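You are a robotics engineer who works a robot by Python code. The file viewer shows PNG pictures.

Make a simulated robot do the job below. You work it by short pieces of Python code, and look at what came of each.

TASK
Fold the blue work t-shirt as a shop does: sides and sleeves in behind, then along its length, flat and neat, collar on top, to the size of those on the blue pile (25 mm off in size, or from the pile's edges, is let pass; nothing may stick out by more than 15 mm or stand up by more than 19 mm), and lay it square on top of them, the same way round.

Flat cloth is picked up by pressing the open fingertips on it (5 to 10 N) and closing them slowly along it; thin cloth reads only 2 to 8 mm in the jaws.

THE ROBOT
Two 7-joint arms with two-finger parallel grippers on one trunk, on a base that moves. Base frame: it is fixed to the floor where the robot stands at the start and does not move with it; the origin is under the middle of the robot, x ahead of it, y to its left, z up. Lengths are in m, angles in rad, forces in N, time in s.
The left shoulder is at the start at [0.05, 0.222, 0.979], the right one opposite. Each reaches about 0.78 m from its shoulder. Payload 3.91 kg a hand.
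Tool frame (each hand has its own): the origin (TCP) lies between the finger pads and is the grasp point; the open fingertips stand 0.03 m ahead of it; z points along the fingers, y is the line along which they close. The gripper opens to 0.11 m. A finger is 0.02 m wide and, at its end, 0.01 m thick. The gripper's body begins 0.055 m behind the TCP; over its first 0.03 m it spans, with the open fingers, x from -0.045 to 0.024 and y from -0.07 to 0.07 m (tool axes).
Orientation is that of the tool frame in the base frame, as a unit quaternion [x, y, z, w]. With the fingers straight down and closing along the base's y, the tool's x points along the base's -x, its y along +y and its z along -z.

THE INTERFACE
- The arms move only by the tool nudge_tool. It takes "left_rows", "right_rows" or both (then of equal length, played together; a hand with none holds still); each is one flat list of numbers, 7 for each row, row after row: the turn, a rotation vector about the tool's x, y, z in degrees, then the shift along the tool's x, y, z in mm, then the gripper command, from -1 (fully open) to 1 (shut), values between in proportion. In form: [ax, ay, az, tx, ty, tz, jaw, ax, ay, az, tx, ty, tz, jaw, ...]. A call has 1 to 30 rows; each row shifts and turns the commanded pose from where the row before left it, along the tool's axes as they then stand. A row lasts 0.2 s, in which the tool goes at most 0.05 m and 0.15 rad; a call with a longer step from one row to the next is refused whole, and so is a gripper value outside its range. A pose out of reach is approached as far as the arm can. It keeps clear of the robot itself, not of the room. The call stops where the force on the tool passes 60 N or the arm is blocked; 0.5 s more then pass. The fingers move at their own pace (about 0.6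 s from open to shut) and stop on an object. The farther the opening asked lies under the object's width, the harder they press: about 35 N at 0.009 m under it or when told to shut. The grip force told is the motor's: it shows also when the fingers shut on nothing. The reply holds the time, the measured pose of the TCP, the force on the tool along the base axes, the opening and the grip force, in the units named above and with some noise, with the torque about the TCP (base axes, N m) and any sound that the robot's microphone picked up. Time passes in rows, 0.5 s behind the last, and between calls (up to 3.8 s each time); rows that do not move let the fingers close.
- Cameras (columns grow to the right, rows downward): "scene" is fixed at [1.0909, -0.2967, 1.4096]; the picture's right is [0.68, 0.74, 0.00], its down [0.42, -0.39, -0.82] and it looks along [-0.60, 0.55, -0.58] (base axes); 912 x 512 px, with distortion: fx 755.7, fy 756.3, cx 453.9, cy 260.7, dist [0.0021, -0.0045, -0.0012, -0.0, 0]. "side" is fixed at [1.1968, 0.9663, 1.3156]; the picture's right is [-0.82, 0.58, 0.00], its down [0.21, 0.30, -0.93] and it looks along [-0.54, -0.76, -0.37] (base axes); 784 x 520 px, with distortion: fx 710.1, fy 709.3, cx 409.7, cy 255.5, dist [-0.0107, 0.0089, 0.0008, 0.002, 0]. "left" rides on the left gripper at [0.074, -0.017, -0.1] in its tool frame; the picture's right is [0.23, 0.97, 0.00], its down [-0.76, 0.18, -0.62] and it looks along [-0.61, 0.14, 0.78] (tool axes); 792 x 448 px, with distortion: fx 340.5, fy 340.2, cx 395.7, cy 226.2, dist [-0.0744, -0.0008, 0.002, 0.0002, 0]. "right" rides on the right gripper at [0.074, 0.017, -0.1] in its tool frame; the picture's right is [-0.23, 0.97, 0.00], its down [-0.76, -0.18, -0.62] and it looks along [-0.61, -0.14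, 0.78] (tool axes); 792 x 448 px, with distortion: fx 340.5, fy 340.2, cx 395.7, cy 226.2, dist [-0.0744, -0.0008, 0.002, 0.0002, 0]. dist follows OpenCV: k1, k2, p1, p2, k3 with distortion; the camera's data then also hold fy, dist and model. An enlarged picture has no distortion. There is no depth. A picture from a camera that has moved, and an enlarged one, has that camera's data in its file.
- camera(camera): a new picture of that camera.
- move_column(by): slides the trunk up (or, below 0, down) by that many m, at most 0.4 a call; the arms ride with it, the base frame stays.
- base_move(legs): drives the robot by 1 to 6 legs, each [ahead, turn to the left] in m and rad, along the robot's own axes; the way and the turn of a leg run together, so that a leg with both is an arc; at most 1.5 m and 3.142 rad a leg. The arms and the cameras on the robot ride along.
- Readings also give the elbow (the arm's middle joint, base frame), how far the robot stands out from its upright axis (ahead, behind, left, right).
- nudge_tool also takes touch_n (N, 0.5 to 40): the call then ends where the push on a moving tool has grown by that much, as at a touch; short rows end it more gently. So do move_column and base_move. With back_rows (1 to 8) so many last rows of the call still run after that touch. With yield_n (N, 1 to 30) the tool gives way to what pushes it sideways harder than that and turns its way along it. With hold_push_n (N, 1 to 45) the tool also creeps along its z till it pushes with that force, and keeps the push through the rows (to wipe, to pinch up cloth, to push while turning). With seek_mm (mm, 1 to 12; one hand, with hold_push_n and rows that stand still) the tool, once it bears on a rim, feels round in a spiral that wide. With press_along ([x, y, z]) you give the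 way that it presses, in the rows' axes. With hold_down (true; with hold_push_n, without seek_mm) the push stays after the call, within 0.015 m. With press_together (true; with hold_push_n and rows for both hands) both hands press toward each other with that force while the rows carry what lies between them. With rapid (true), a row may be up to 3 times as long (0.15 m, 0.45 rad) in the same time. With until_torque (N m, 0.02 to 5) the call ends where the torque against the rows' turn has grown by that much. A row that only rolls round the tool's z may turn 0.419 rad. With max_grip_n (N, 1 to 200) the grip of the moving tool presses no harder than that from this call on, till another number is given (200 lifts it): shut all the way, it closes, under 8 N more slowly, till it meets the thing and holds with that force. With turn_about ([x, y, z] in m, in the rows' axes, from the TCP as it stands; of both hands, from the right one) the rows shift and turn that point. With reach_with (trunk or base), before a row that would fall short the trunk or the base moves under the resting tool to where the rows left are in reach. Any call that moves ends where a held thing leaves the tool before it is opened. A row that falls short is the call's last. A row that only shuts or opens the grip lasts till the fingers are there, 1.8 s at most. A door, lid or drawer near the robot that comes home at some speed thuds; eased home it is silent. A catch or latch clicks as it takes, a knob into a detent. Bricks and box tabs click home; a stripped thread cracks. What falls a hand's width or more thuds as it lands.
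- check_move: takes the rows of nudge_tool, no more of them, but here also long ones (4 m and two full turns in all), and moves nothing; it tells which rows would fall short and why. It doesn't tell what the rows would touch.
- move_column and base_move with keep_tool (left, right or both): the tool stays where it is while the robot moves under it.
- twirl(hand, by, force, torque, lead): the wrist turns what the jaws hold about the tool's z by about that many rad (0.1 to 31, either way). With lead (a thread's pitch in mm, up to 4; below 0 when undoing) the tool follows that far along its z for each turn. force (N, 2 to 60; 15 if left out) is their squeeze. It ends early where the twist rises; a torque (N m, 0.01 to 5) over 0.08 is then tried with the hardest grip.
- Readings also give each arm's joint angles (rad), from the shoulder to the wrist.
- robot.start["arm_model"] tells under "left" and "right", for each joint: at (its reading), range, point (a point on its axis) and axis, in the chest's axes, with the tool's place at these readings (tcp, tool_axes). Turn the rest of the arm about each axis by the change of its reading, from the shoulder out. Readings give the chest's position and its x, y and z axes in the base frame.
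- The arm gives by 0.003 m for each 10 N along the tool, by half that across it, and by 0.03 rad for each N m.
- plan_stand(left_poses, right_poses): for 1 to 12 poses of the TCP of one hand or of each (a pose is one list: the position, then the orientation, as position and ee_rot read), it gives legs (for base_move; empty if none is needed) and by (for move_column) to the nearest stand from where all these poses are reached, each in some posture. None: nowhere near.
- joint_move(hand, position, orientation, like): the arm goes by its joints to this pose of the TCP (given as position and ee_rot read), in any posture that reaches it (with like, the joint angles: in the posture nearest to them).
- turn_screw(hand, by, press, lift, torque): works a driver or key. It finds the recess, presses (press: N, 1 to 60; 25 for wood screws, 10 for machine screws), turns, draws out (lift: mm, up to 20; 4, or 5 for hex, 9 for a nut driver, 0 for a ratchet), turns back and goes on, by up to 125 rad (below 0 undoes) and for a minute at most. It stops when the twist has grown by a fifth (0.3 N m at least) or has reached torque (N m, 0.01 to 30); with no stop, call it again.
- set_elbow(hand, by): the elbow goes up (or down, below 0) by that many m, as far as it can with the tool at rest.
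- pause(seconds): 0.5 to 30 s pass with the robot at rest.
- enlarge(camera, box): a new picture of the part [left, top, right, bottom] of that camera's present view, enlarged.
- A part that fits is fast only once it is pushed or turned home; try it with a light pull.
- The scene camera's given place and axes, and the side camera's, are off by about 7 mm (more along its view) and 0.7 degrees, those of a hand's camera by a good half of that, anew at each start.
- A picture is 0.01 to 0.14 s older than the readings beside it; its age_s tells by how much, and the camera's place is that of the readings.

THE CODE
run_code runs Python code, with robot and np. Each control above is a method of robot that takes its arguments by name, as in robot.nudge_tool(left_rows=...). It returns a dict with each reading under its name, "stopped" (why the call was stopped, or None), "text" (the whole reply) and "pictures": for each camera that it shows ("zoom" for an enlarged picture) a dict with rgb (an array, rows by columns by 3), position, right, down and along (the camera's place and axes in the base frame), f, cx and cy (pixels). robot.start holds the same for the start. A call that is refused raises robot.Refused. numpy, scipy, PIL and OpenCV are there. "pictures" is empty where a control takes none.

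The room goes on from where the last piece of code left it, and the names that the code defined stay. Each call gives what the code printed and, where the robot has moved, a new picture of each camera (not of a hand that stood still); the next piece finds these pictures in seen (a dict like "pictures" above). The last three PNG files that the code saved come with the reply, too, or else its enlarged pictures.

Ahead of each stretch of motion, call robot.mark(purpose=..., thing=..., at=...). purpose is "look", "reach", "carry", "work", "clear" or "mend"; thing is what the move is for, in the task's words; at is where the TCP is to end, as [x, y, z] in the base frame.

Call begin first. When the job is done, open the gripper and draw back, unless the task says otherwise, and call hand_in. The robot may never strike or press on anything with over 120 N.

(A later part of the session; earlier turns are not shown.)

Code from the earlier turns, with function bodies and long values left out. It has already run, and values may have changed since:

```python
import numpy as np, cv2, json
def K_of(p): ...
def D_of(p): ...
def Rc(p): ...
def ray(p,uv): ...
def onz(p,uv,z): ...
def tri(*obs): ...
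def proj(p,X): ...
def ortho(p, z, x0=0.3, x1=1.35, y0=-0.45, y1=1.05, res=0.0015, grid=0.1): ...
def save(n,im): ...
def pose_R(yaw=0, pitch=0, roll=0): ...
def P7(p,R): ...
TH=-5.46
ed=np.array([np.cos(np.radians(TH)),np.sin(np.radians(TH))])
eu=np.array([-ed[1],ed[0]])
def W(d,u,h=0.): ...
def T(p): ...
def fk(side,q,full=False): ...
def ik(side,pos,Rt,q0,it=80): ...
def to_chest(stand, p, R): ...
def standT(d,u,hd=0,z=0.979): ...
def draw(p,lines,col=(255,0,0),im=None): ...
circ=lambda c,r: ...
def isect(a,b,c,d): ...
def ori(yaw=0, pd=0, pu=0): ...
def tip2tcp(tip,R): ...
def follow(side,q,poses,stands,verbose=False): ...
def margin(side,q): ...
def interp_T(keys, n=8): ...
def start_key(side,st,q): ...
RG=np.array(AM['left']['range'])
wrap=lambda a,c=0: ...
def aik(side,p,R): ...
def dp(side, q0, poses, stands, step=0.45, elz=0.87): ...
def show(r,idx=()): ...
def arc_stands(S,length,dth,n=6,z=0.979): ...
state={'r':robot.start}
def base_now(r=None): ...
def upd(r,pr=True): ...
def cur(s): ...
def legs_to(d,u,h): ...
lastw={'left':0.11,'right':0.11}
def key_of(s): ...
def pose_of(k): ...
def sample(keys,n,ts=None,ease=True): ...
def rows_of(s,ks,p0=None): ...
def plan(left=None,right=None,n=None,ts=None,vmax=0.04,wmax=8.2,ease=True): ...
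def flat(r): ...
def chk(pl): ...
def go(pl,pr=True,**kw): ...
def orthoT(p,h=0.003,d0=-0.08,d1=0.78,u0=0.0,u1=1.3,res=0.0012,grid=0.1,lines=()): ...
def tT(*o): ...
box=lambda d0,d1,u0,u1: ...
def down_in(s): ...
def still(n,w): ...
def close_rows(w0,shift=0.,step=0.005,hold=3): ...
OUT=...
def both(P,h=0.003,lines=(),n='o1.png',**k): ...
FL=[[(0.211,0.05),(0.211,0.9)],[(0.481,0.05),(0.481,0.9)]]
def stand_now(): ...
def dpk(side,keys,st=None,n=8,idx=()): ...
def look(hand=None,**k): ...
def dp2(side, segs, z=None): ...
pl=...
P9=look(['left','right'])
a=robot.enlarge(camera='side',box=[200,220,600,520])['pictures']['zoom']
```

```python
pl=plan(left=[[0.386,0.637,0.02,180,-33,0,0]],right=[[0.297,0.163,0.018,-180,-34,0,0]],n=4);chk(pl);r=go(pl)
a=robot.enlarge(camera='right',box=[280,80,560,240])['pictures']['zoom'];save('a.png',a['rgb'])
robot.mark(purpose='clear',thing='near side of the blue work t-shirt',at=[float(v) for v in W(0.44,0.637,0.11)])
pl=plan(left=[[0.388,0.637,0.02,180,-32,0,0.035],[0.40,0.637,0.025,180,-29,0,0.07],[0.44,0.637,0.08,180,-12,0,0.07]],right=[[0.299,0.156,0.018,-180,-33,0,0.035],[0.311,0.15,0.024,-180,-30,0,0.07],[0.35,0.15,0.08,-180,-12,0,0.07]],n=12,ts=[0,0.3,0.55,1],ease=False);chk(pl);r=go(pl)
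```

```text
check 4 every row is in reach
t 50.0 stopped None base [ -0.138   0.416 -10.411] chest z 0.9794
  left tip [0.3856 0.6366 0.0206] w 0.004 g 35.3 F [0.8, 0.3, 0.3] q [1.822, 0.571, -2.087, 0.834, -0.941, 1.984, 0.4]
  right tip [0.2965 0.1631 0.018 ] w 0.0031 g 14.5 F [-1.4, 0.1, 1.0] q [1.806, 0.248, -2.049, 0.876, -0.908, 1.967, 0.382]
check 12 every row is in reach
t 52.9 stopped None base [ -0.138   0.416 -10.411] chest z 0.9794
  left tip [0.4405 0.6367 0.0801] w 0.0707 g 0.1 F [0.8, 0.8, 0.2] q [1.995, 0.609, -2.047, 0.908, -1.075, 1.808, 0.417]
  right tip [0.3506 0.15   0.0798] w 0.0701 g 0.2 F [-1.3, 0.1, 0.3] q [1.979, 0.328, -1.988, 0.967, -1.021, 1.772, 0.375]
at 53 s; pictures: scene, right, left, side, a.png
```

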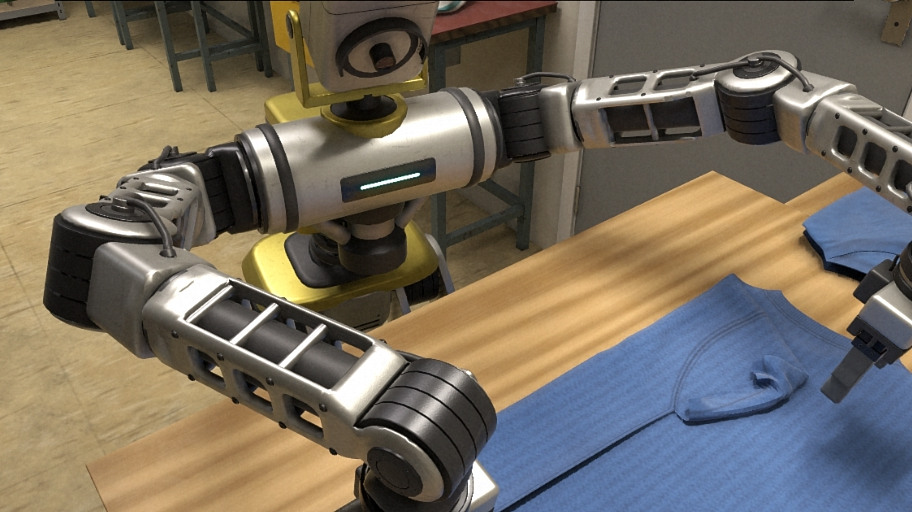

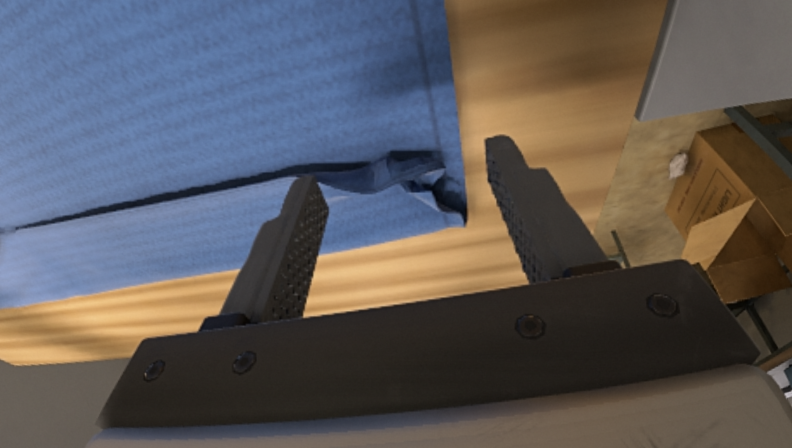

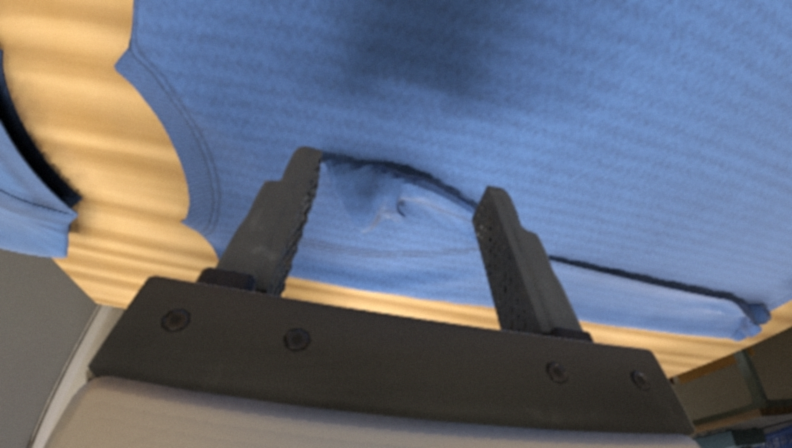

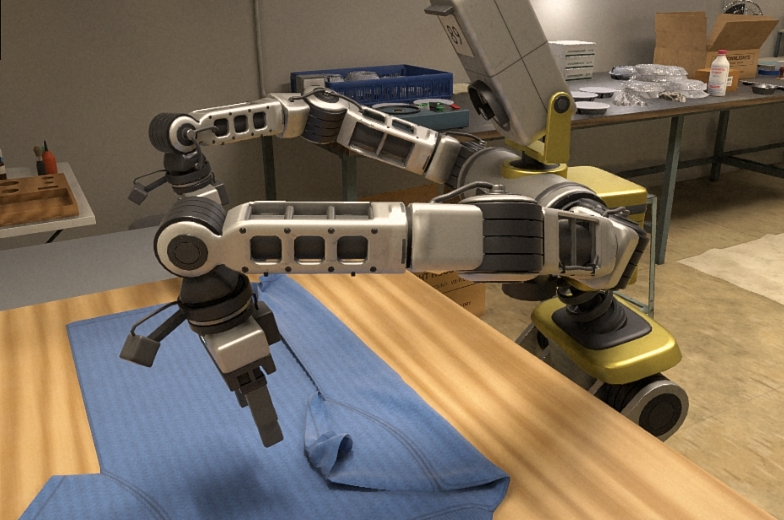

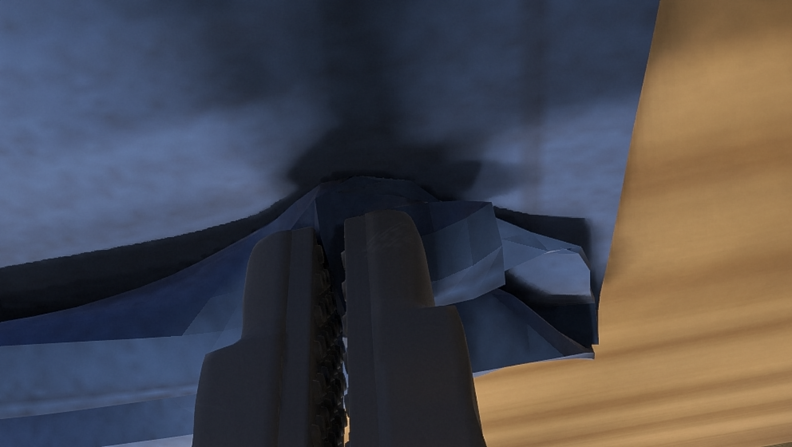

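```python
P10=dict(seen)
Za=robot.enlarge(camera='scene',box=[660,330,830,440])['pictures']['zoom'];save('a.png',Za['rgb'])
Zb=robot.enlarge(camera='side',box=[260,385,420,500])['pictures']['zoom'];save('b.png',Zb['rgb'])
Zc=robot.enlarge(camera='right',box=[310,130,490,240])['pictures']['zoom'];save('c.png',Zc['rgb'])
```

```text
at 53 s; pictures: a.png, b.png, c.png
```

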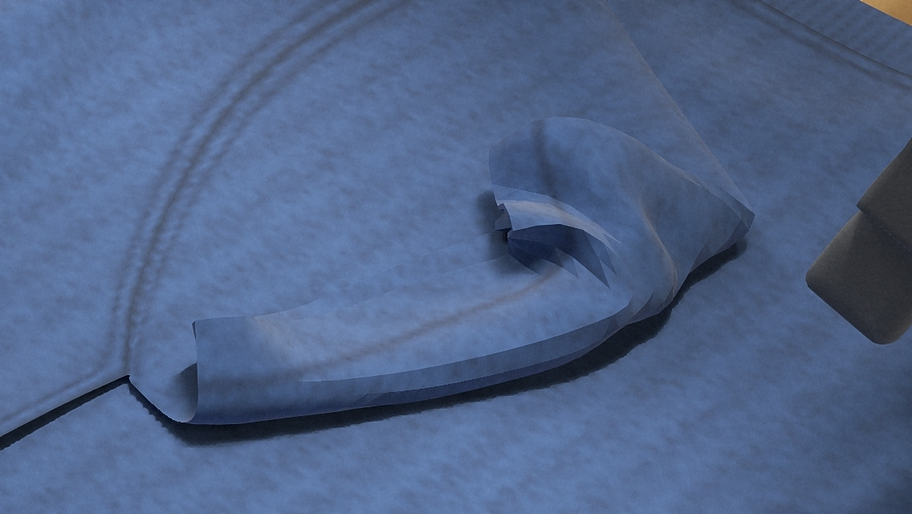

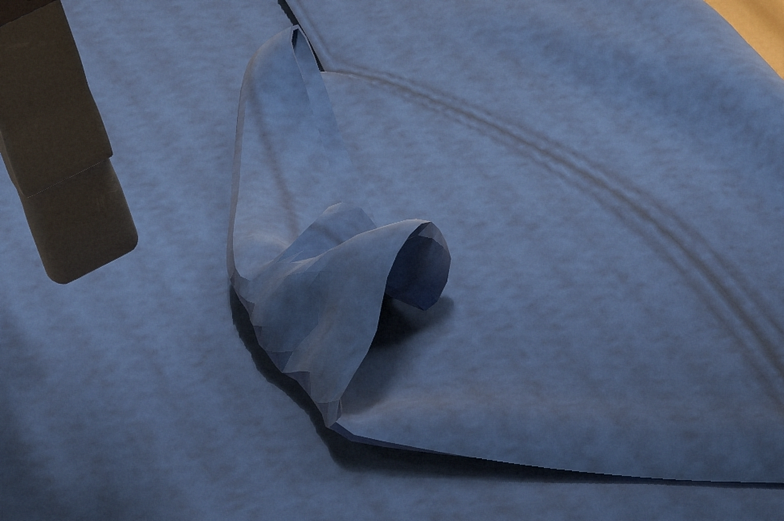

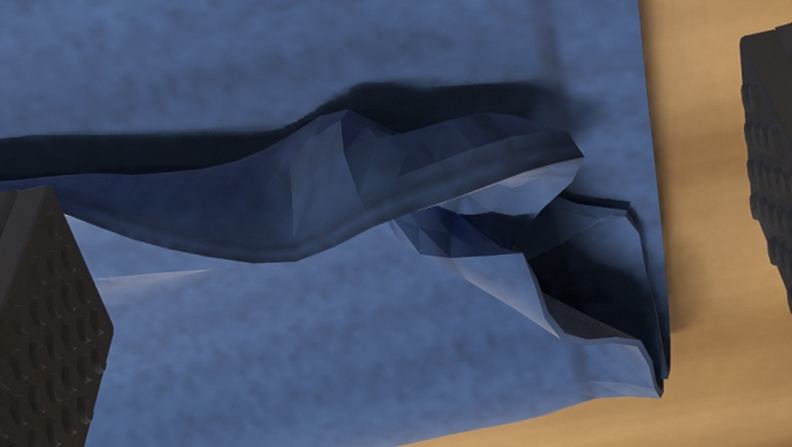

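```python
print('armpit',tT((Za,(128,377)),(Zb,(322,70))))
print('lower corner',tT((Za,(195,322)),(Zb,(326,80))),tT((Za,(197,385)),(Zb,(297,27))))
print('top fold',tT((Za,(755,220)),(Zb,(335,425))))
print('hump top',tT((Za,(545,120)),(Zb,(425,222))))
print('hump2',tT((Za,(510,205)),(Zb,(345,203))))
print('front',tT((Za,(630,320)),(Zb,(232,280))))
Zd=robot.enlarge(camera='side',box=[230,255,360,341])['pictures']['zoom'];save('a.png',Zd['rgb'])
Ze=robot.enlarge(camera='left',box=[660,270,792,345])['pictures']['zoom'];save('b.png',Ze['rgb'])
save('o1.png',np.hstack([orthoT(Za,0.008,d0=0.2,d1=0.48,u0=0.48,u1=0.78,res=0.0005,grid=0.02),orthoT(P10['right'],0.008,d0=0.14,d1=0.42,u0=0.06,u1=0.36,res=0.0005,grid=0.02)]))
```

```text
armpit (array([0.32  , 0.5297, 0.006 ]), [0.0022, 0.0022])
lower corner (array([0.3245, 0.5469, 0.0151]), [0.0037, 0.0037]) (array([0.332 , 0.5301, 0.0201]), [0.0034, 0.0034])
top fold (array([0.3821, 0.6825, 0.0142]), [0.0025, 0.0025])
hump top (array([0.3418, 0.6481, 0.0359]), [0.0025, 0.0025])
hump2 (array([0.3519, 0.6226, 0.0299]), [0.0032, 0.0032])
front (array([0.3848, 0.6245, 0.0189]), [0.0022, 0.0022])
at 53 s; pictures: a.png, b.png, o1.png
```

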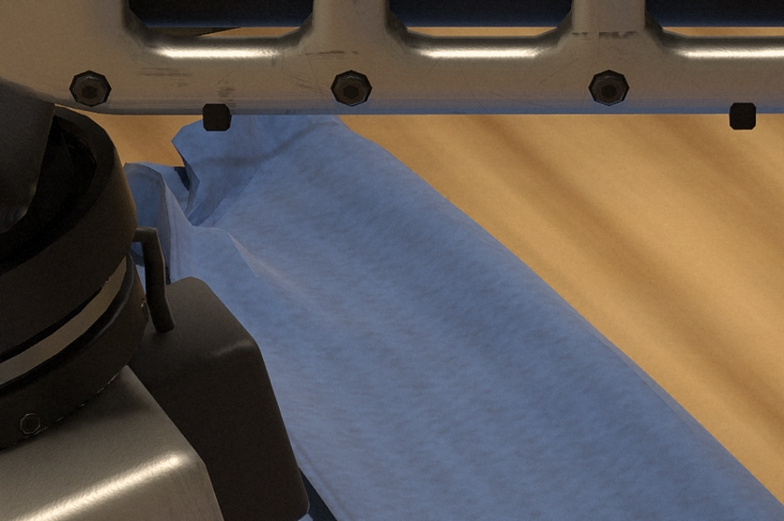

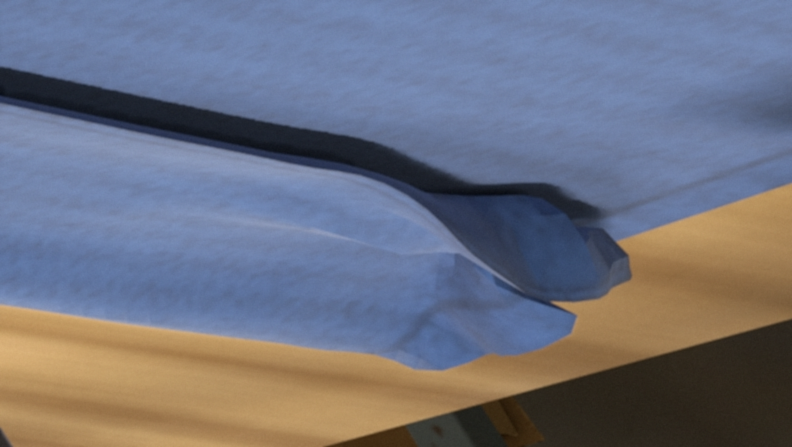

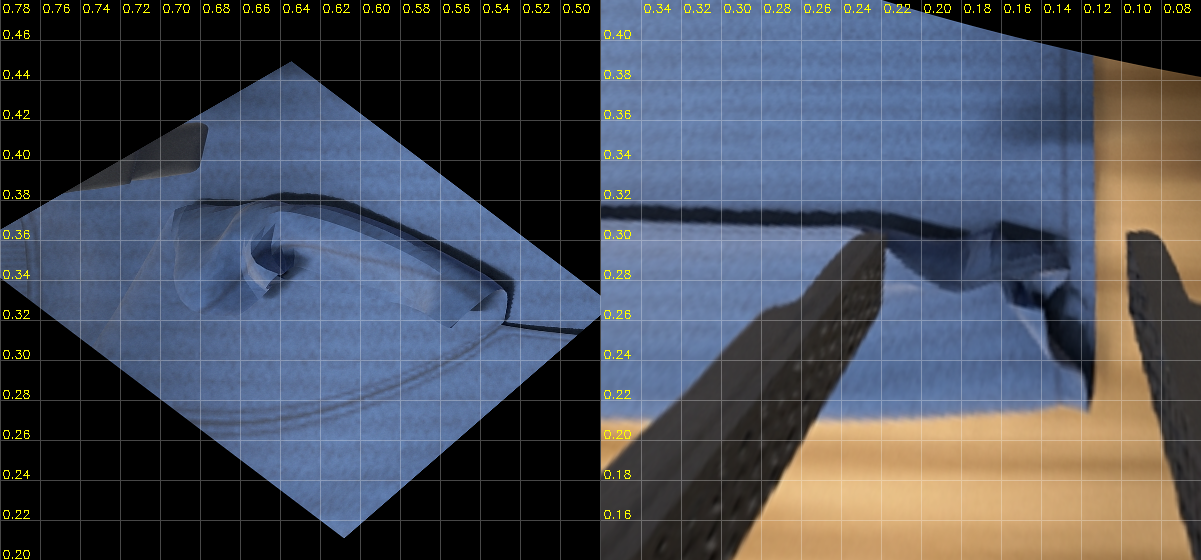

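```python
robot.mark(purpose='mend',thing='smooth near sleeve tip and hem corner of the blue work t-shirt',at=[float(v) for v in W(0.46,0.625,0.04)])
pl=plan(left=[[0.33,0.637,0.068,180,0,0,0.04],[0.298,0.637,0.03,180,2,0,0.035],[0.299,0.637,0.008,180,2,0,0.035]],right=[[0.27,0.18,0.065,-212,0,0,0.04],[0.243,0.197,0.03,-225,2,0,0.028],[0.245,0.195,0.009,-225,2,0,0.028]],ts=[0,0.45,0.75,1],n=13);chk(pl);r=go(pl)
```

```text
check 13 every row is in reach
t 56.1 stopped None base [ -0.138   0.416 -10.411] chest z 0.9786
  left tip [0.2987 0.6376 0.0069] w 0.0325 g 0.0 F [0.7, 1.0, -0.3] q [2.189, 1.169, -2.122, 2.047, -1.386, 1.471, 0.995]
  right tip [0.2448 0.195  0.0086] w 0.027 g 0.1 F [-1.1, -1.2, 0.0] q [2.197, 0.627, -2.169, 1.934, -1.185, 1.21, 1.698]
at 56 s; pictures: scene, right, left, side
```

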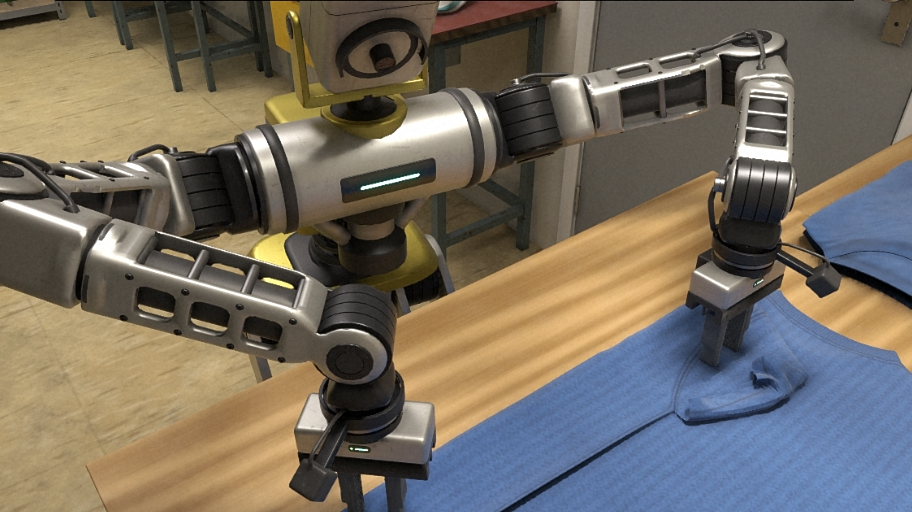

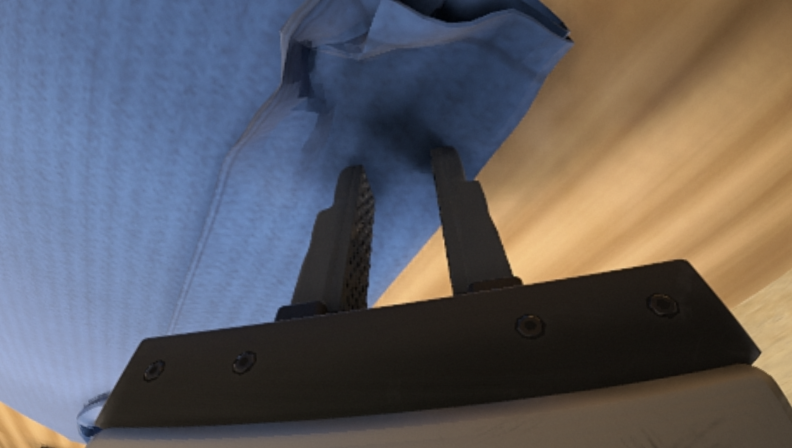

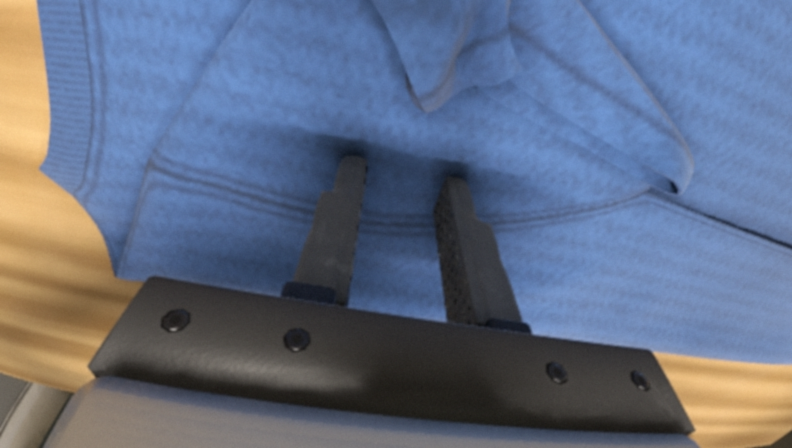

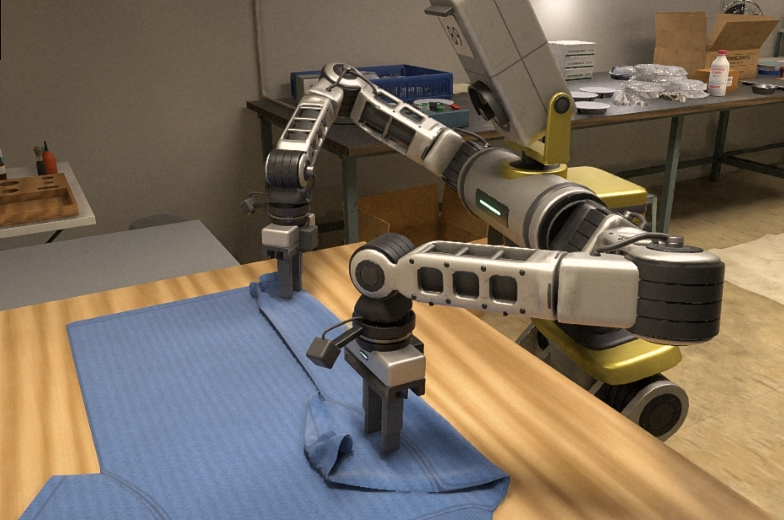

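```python
pl=plan(left=[[0.405,0.634,0.0075,180,2,0,0.033]],right=[[0.292,0.148,0.0075,-225,2,0,0.027]],n=10);r=go(pl)
Za=robot.enlarge(camera='scene',box=[660,300,860,440])['pictures']['zoom'];save('a.png',Za['rgb'])
```

```text
t 58.7 stopped None base [ -0.138   0.416 -10.411] chest z 0.9792
  left tip [0.4054 0.6334 0.0081] w 0.0325 g 0.1 F [0.2, 1.7, 0.7] q [2.026, 0.915, -2.065, 1.557, -1.319, 1.431, 0.749]
  right tip [0.2921 0.1476 0.0073] w 0.027 g 0.2 F [-0.3, -0.1, -0.4] q [2.138, 0.634, -2.194, 1.703, -1.166, 1.255, 1.466]
at 59 s; pictures: scene, right, left, side, a.png
```

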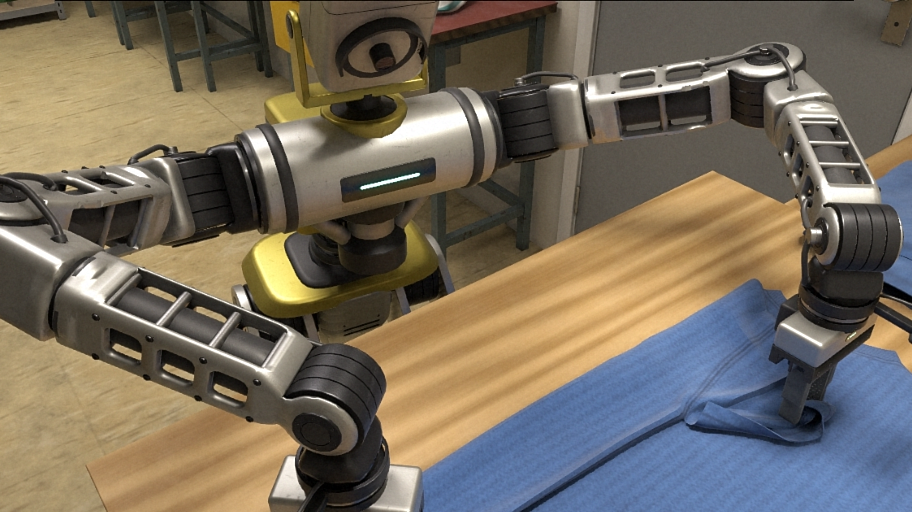

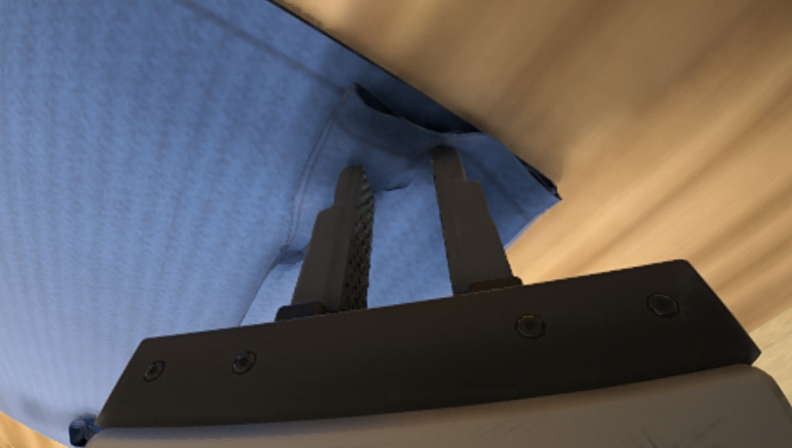

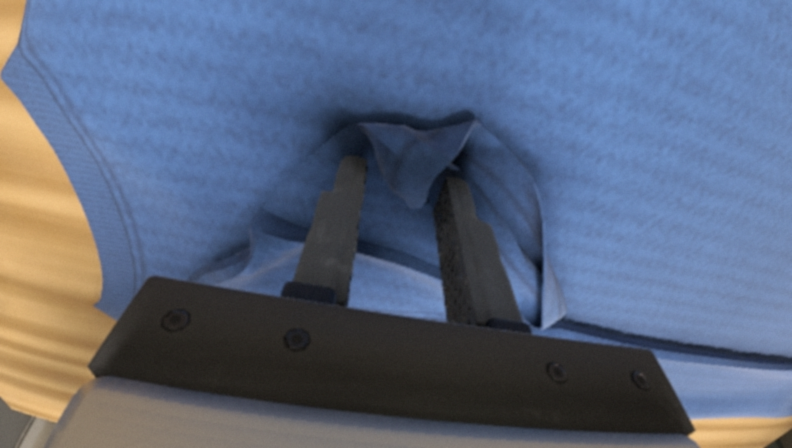

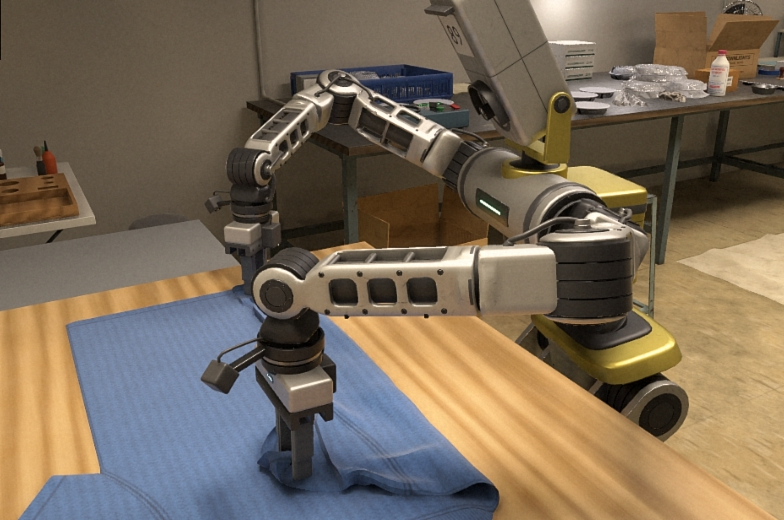

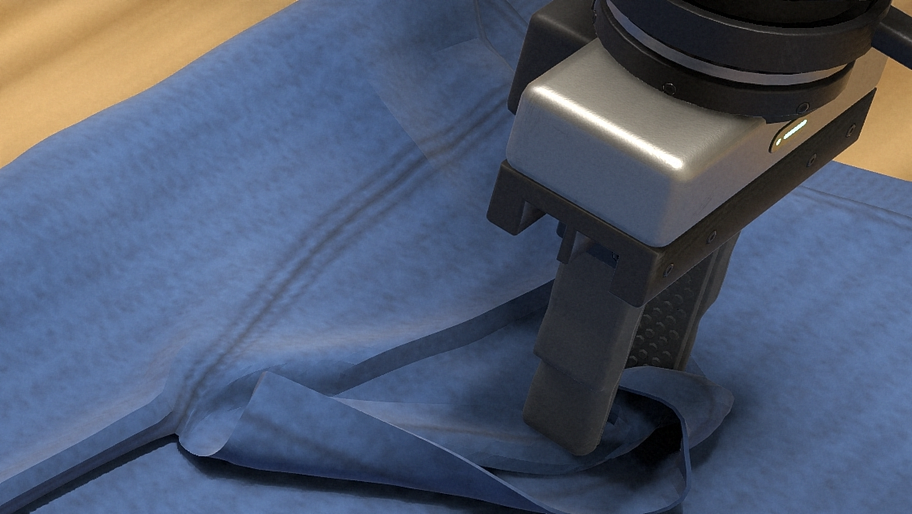

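```python
P11=dict(seen)
both(P11,h=0.008,lines=[OUT]+FL,d0=0.12,d1=0.55,u0=0.35,u1=0.88,res=0.0008,grid=0.05)
Zb=robot.enlarge(camera='side',box=[240,370,510,520])['pictures']['zoom'];save('b.png',Zb['rgb'])
Zc=robot.enlarge(camera='left',box=[170,90,610,340])['pictures']['zoom'];save('c.png',Zc['rgb'])
```

```text
at 59 s; pictures: o1.png, b.png, c.png
```

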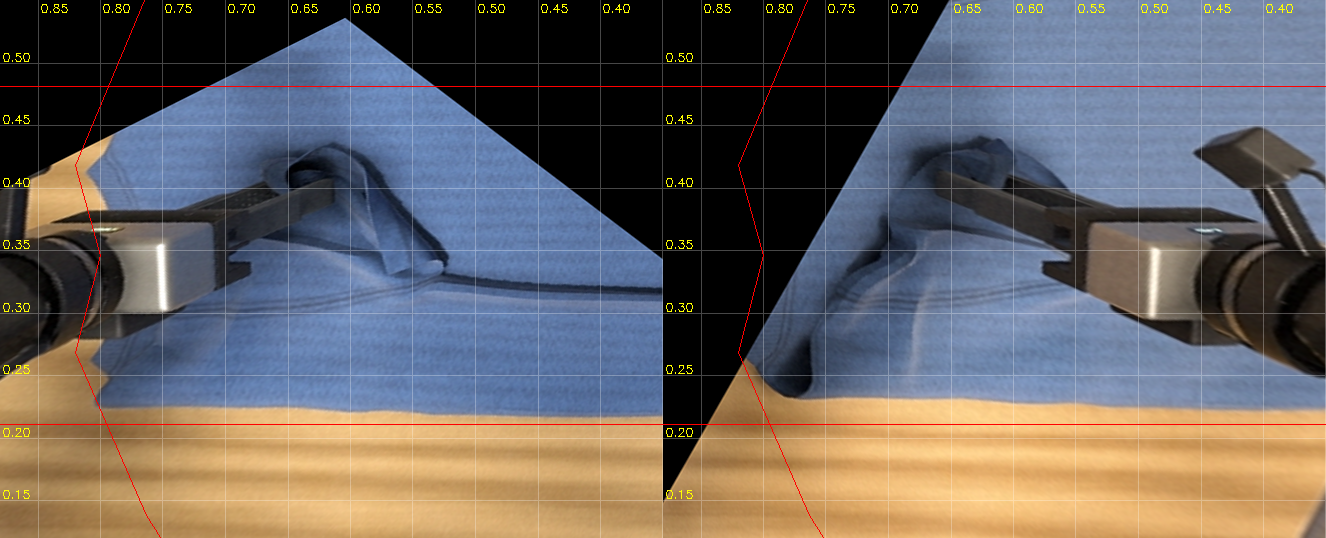

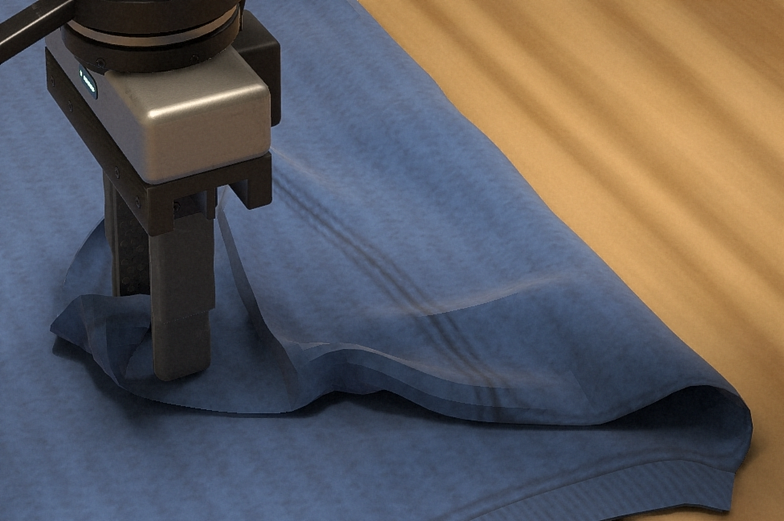

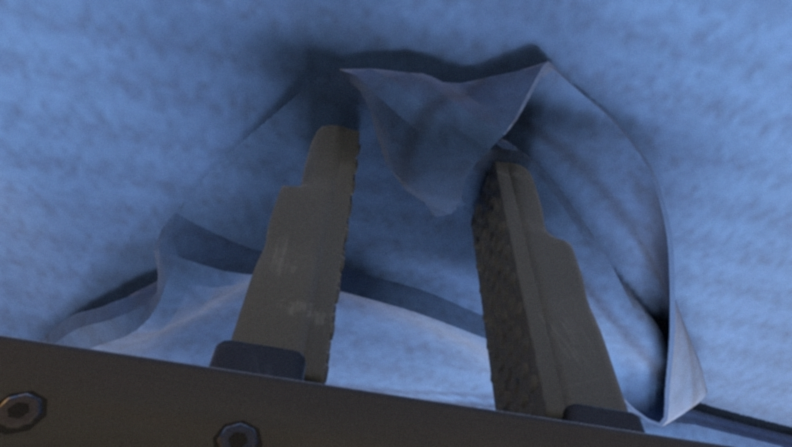

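```python
pl=plan(left=[[0.403,0.634,0.035,176,2,0,0.033],[0.365,0.638,0.065,135,2,0,0.02],[0.335,0.64,0.055,95,0,0,0.004]],right=[[0.315,0.127,0.012,-223,2,0,0.027],[0.32,0.125,0.045,-205,4,0,0.03],[0.31,0.15,0.075,-180,12,0,0.035]],ts=[0,0.25,0.62,1],n=15);print([np.linalg.norm(v[:,:3],axis=1).max() for v in pl['rows'].values()]);chk(pl);r=go(pl)
Za=robot.enlarge(camera='scene',box=[660,260,880,460])['pictures']['zoom'];save('a.png',Za['rgb'])
Zb=robot.enlarge(camera='side',box=[240,370,510,520])['pictures']['zoom'];save('b.png',Zb['rgb'])
```

```text
[np.float64(11.768172060588782), np.float64(5.237349313625448)]
check 15 every row is in reach
Traceback (most recent call last):
  File "code42", line 2, in <module>
    pl=plan(left=[[0.403,0.634,0.035,176,2,0,0.033],[0.365,0.638,0.065,135,2,0,0.02],[0.335,0.64,0.055,95,0,0,0.004]],right=[[0.315,0.127,0.012,-223,2,0,0.027],[0.32,0.125,0.045,-205,4,0,0.03],[0.31,0.15,0.075,-180,12,0,0.035]],ts=[0,0.25,0.62,1],n=15);print([np.linalg.norm(v[:,:3],axis=1).max() for v in pl['rows'].values()]);chk(pl);r=go(pl)
                                                                                                                                                                                                                                                                                                                                                  ~~^^^^
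  File "code17", line 31, in go
    r=robot.nudge_tool(**{s+'_rows':flat(r) for s,r in pl['rows'].items()},**kw)
Refused: row 7 steps farther than a row can; nothing moved
at 59 s; pictures: scene, side
```

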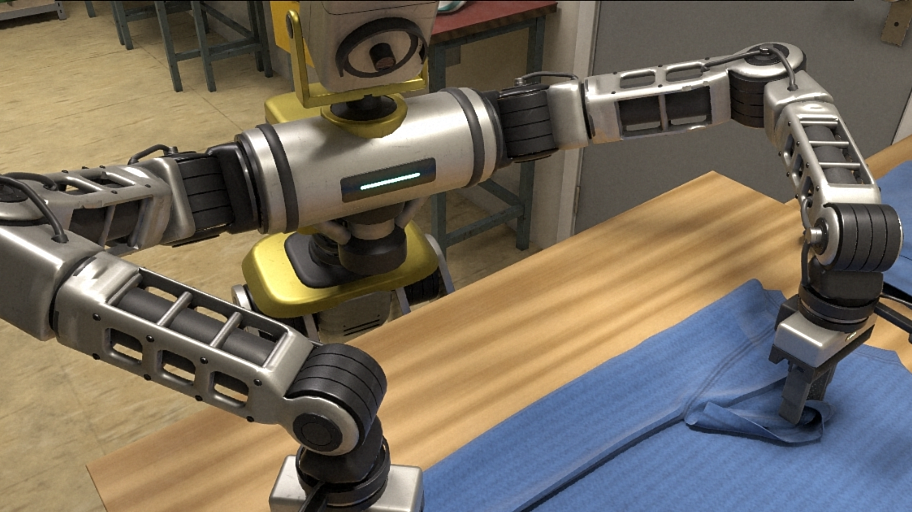

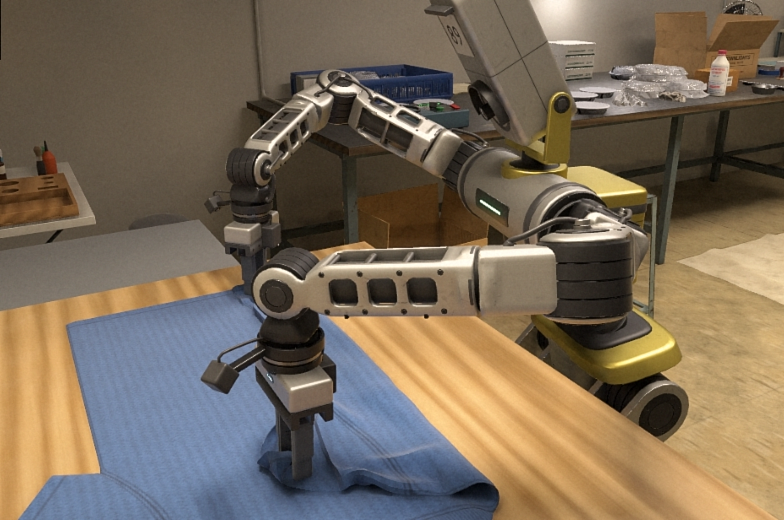

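```python
pl=plan(left=[[0.403,0.634,0.035,176,2,0,0.033],[0.365,0.638,0.065,135,2,0,0.02],[0.335,0.64,0.055,95,0,0,0.004]],right=[[0.315,0.127,0.012,-223,2,0,0.027],[0.32,0.125,0.045,-205,4,0,0.03],[0.31,0.15,0.075,-180,12,0,0.035]],ts=[0,0.2,0.58,1]);print(pl['n']);r=go(pl)
Za=robot.enlarge(camera='scene',box=[660,260,880,460])['pictures']['zoom'];save('a.png',Za['rgb'])
Zb=robot.enlarge(camera='side',box=[240,370,510,520])['pictures']['zoom'];save('b.png',Zb['rgb'])
```

```text
21
t 63.6 stopped None base [ -0.138   0.416 -10.411] chest z 0.9785
  left tip [0.3352 0.6401 0.0545] w 0.0037 g 0.0 F [0.3, 2.2, 1.0] q [2.122, 1.082, -1.944, 1.824, -1.306, 1.623, -0.604]
  right tip [0.3099 0.1501 0.0752] w 0.036 g 0.2 F [0.9, -1.2, -1.8] q [2.211, 0.703, -2.056, 1.74, -1.244, 1.304, 0.737]
at 64 s; pictures: scene, right, left, side, a.png, b.png
```

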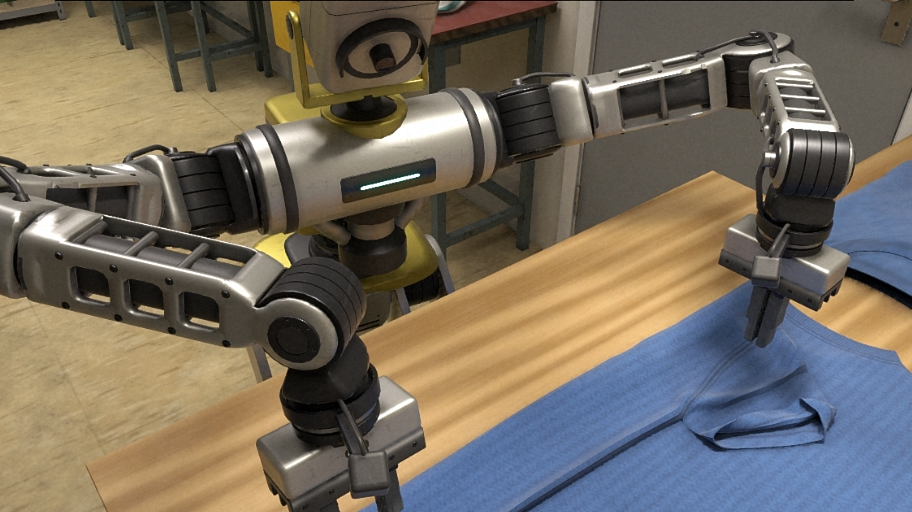

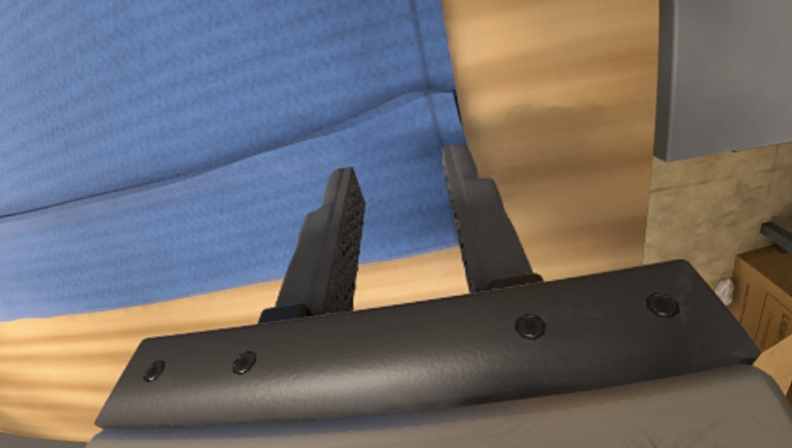

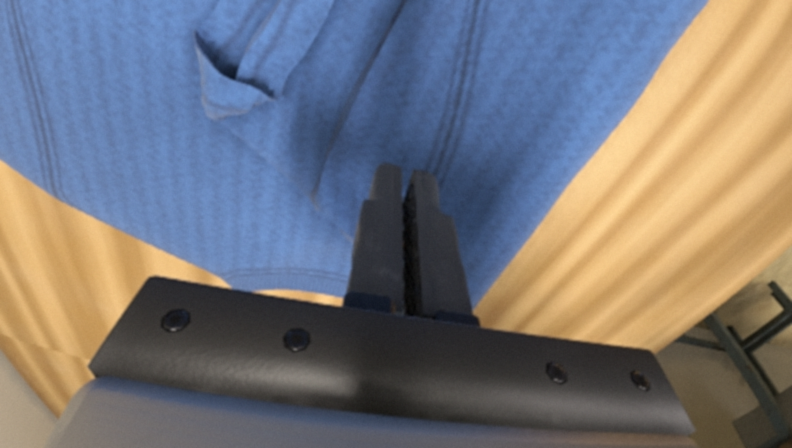

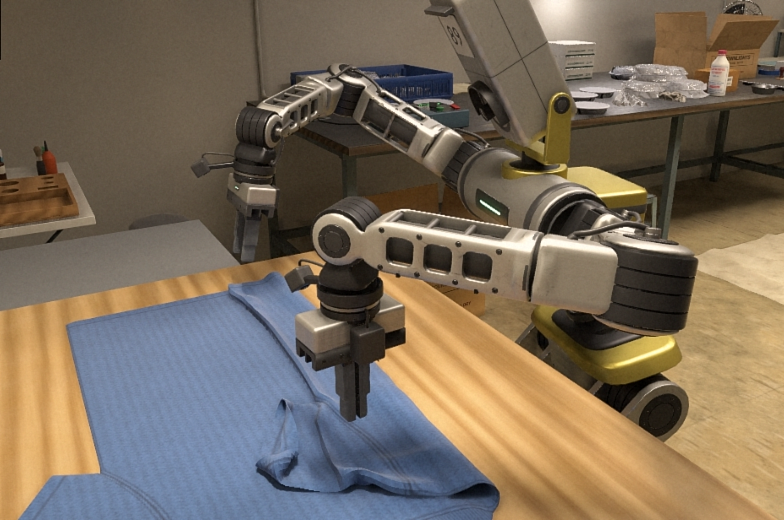

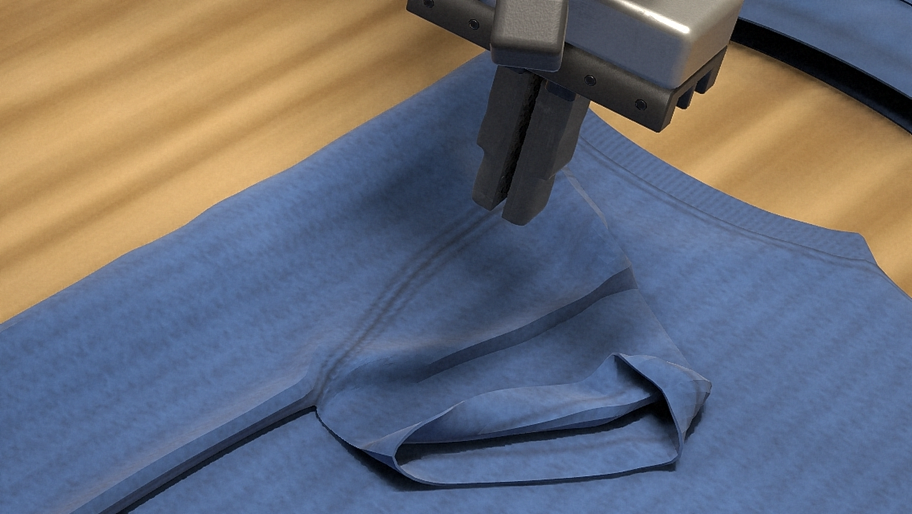

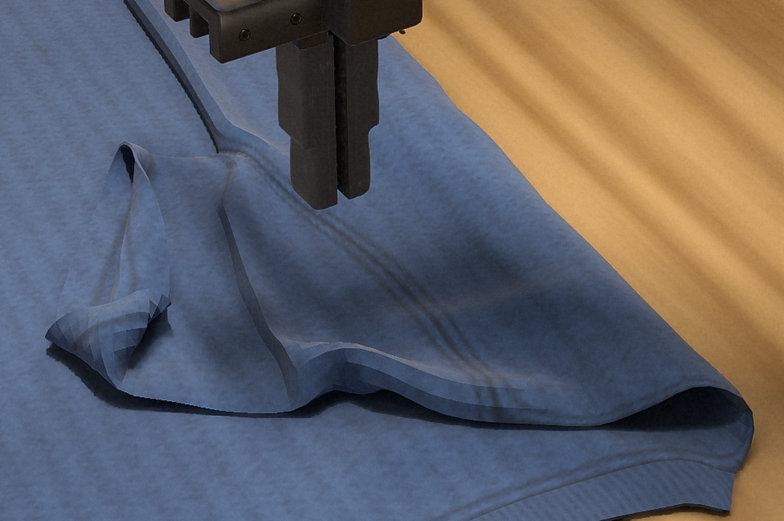

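```python
def spread_rows(s,dirT,w0,w1,step=0.006,pre=4):
    # open from w0 to w1 with the trailing finger at rest; dirT: stroke direction (d,u)
    R=cur(s)[1];v=np.r_[dirT[0]*ed+dirT[1]*eu,0];v/=np.linalg.norm(v);vt=R.T@v
    rows=[[0,0,0,0,0,0,1-w0/0.055]]*pre;prev=w0
    for w in np.linspace(w0,w1,int(round((w1-w0)/step))+1)[1:]:
        rows.append([0,0,0,*(vt*1000*(w-prev)/2),1-w/0.055]);prev=w
    return flat(rows)
pl=plan(left=[[0.335,0.643,0.009,90,0,0,0.004]],n=5);r=go(pl)
r=upd(robot.nudge_tool(left_rows=spread_rows('left',(1,0),0.004,0.108),hold_push_n=4));lastw['left']=0.108
Za=robot.enlarge(camera='scene',box=[660,260,900,480])['pictures']['zoom'];save('a.png',Za['rgb'])
Zb=robot.enlarge(camera='side',box=[200,370,510,520])['pictures']['zoom'];save('b.png',Zb['rgb'])
```

```text
t 65.0 stopped None base [ -0.138   0.416 -10.411] chest z 0.9793
  left tip [0.3345 0.643  0.0093] w 0.0037 g 0.1 F [0.3, 0.2, 1.0] q [2.059, 1.108, -2.007, 1.861, -1.365, 1.513, -0.688]
  right tip [0.3099 0.1499 0.075 ] w 0.036 g 0.1 F [0.6, -1.1, -1.8] q [2.21, 0.705, -2.056, 1.742, -1.246, 1.302, 0.738]
t 69.7 stopped None base [ -0.138   0.416 -10.411] chest z 0.9793
  left tip [0.3861 0.643  0.0039] w 0.1079 g 0.1 F [-2.3, 1.8, 4.7] q [1.977, 0.981, -1.988, 1.614, -1.351, 1.492, -0.81]
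  right tip [0.3096 0.1499 0.0754] w 0.036 g 0.1 F [0.4, -0.9, -1.8] q [2.21, 0.703, -2.056, 1.742, -1.246, 1.302, 0.738]
at 70 s; pictures: scene, left, side, a.png, b.png
```

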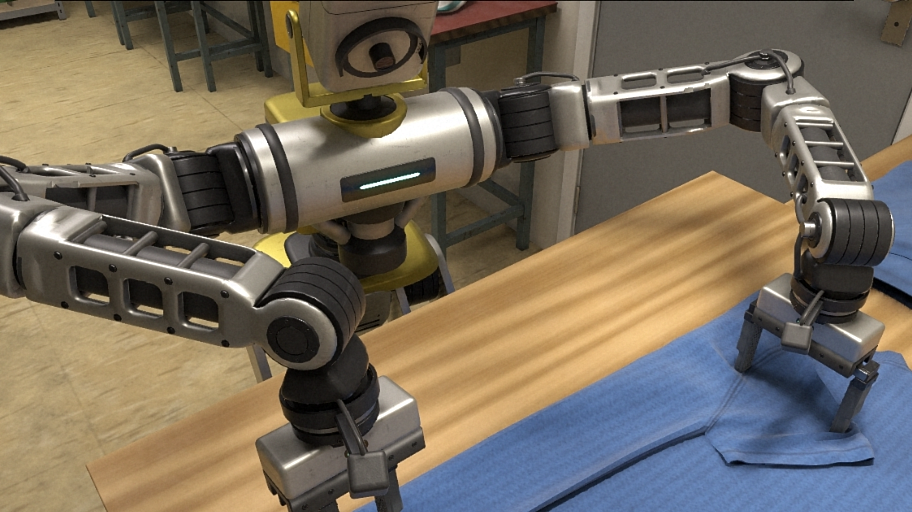

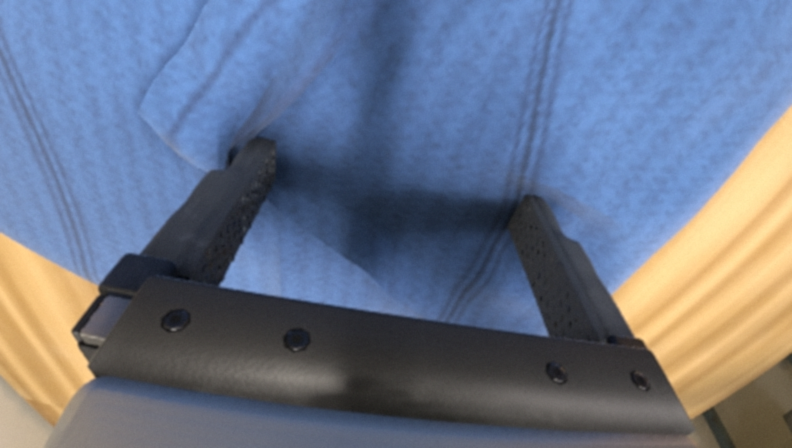

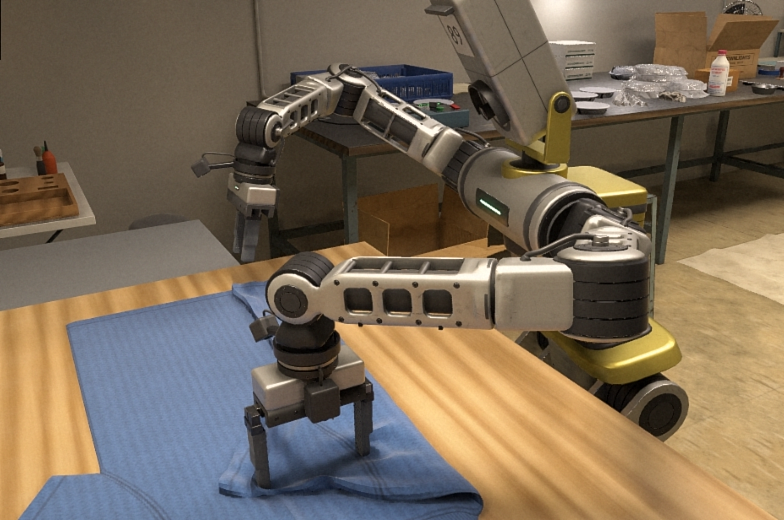

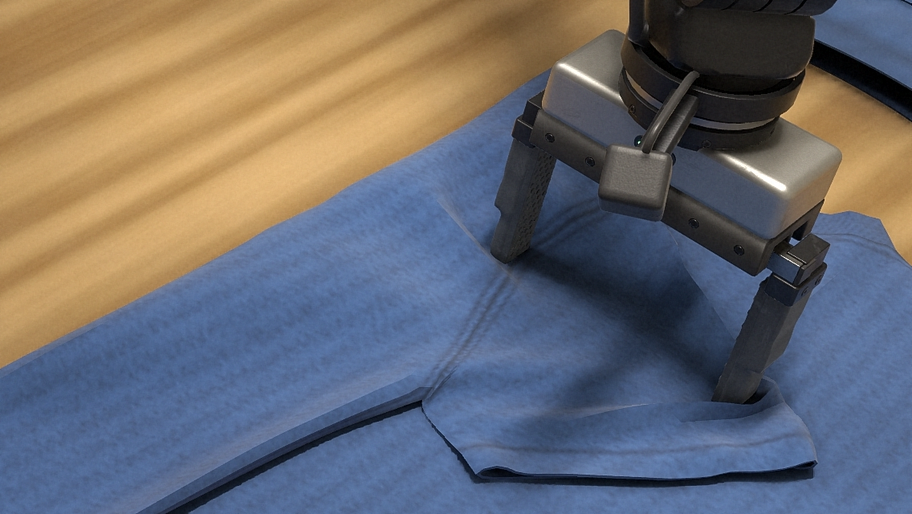

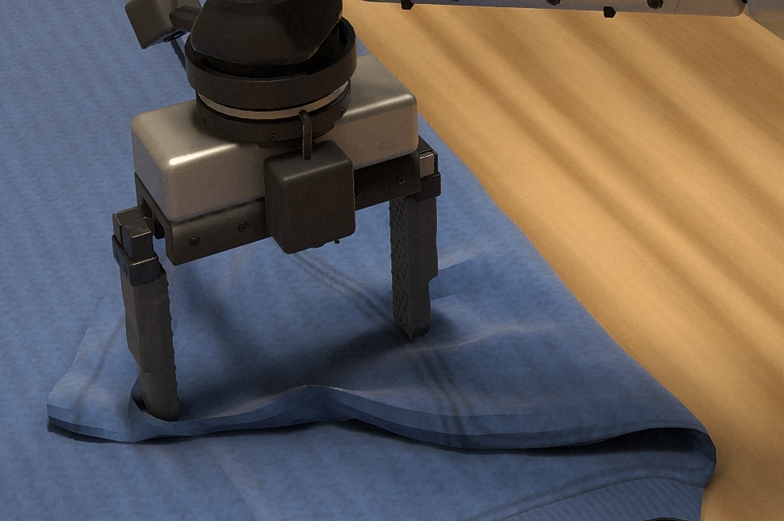

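```python
P12=dict(seen)
both(P12,h=0.008,lines=[OUT]+FL,d0=0.12,d1=0.62,u0=0.08,u1=0.88,res=0.00115,grid=0.05)
def bluemask(im):
    f=im.astype(int);return (f[...,2]>f[...,0]+12)&(f[...,2]>f[...,1]+5)
def edge_prof(p,h,us,side='near',d0=0.12,d1=0.62):
    res=0.0005;out=[]
    for u in us:
        ds=np.arange(d0,d1,res);X=np.array([W(d,u,h) for d in ds]);uv=proj(p,X).astype(np.float32)
        px=cv2.remap(p['rgb'],uv[:,:1],uv[:,1:],cv2.INTER_LINEAR)[:,0].astype(int)
        wood=(px[:,0]>px[:,2]+15);bl=bluemask(px)
        idx=[i for i in range(12,len(ds)-12) if (wood[i-12:i-4].all() and bl[i:i+10].all() and not bl[i-1])] if side=='near' else [i for i in range(12,len(ds)-12) if (wood[i+4:i+12].all() and bl[i-10:i].all() and not bl[i])]
        out.append(round(float(ds[idx[0 if side=='near' else -1]]),3) if idx else None)
    return out
US=np.arange(0.15,0.80,0.05).round(2)
print(US);print(edge_prof(P12['scene'],0.01,US));print(edge_prof(P12['side'],0.01,US))
```

```text
[0.15 0.2  0.25 0.3  0.35 0.4  0.45 0.5  0.55 0.6  0.65 0.7  0.75]
[None, 0.222, 0.225, 0.226, 0.228, 0.231, 0.235, 0.239, 0.241, 0.245, 0.247, 0.25, 0.248]
[None, None, None, None, None, None, None, None, 0.248, 0.252, 0.255, 0.258, 0.256]
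at 70 s; pictures: o1.png
```

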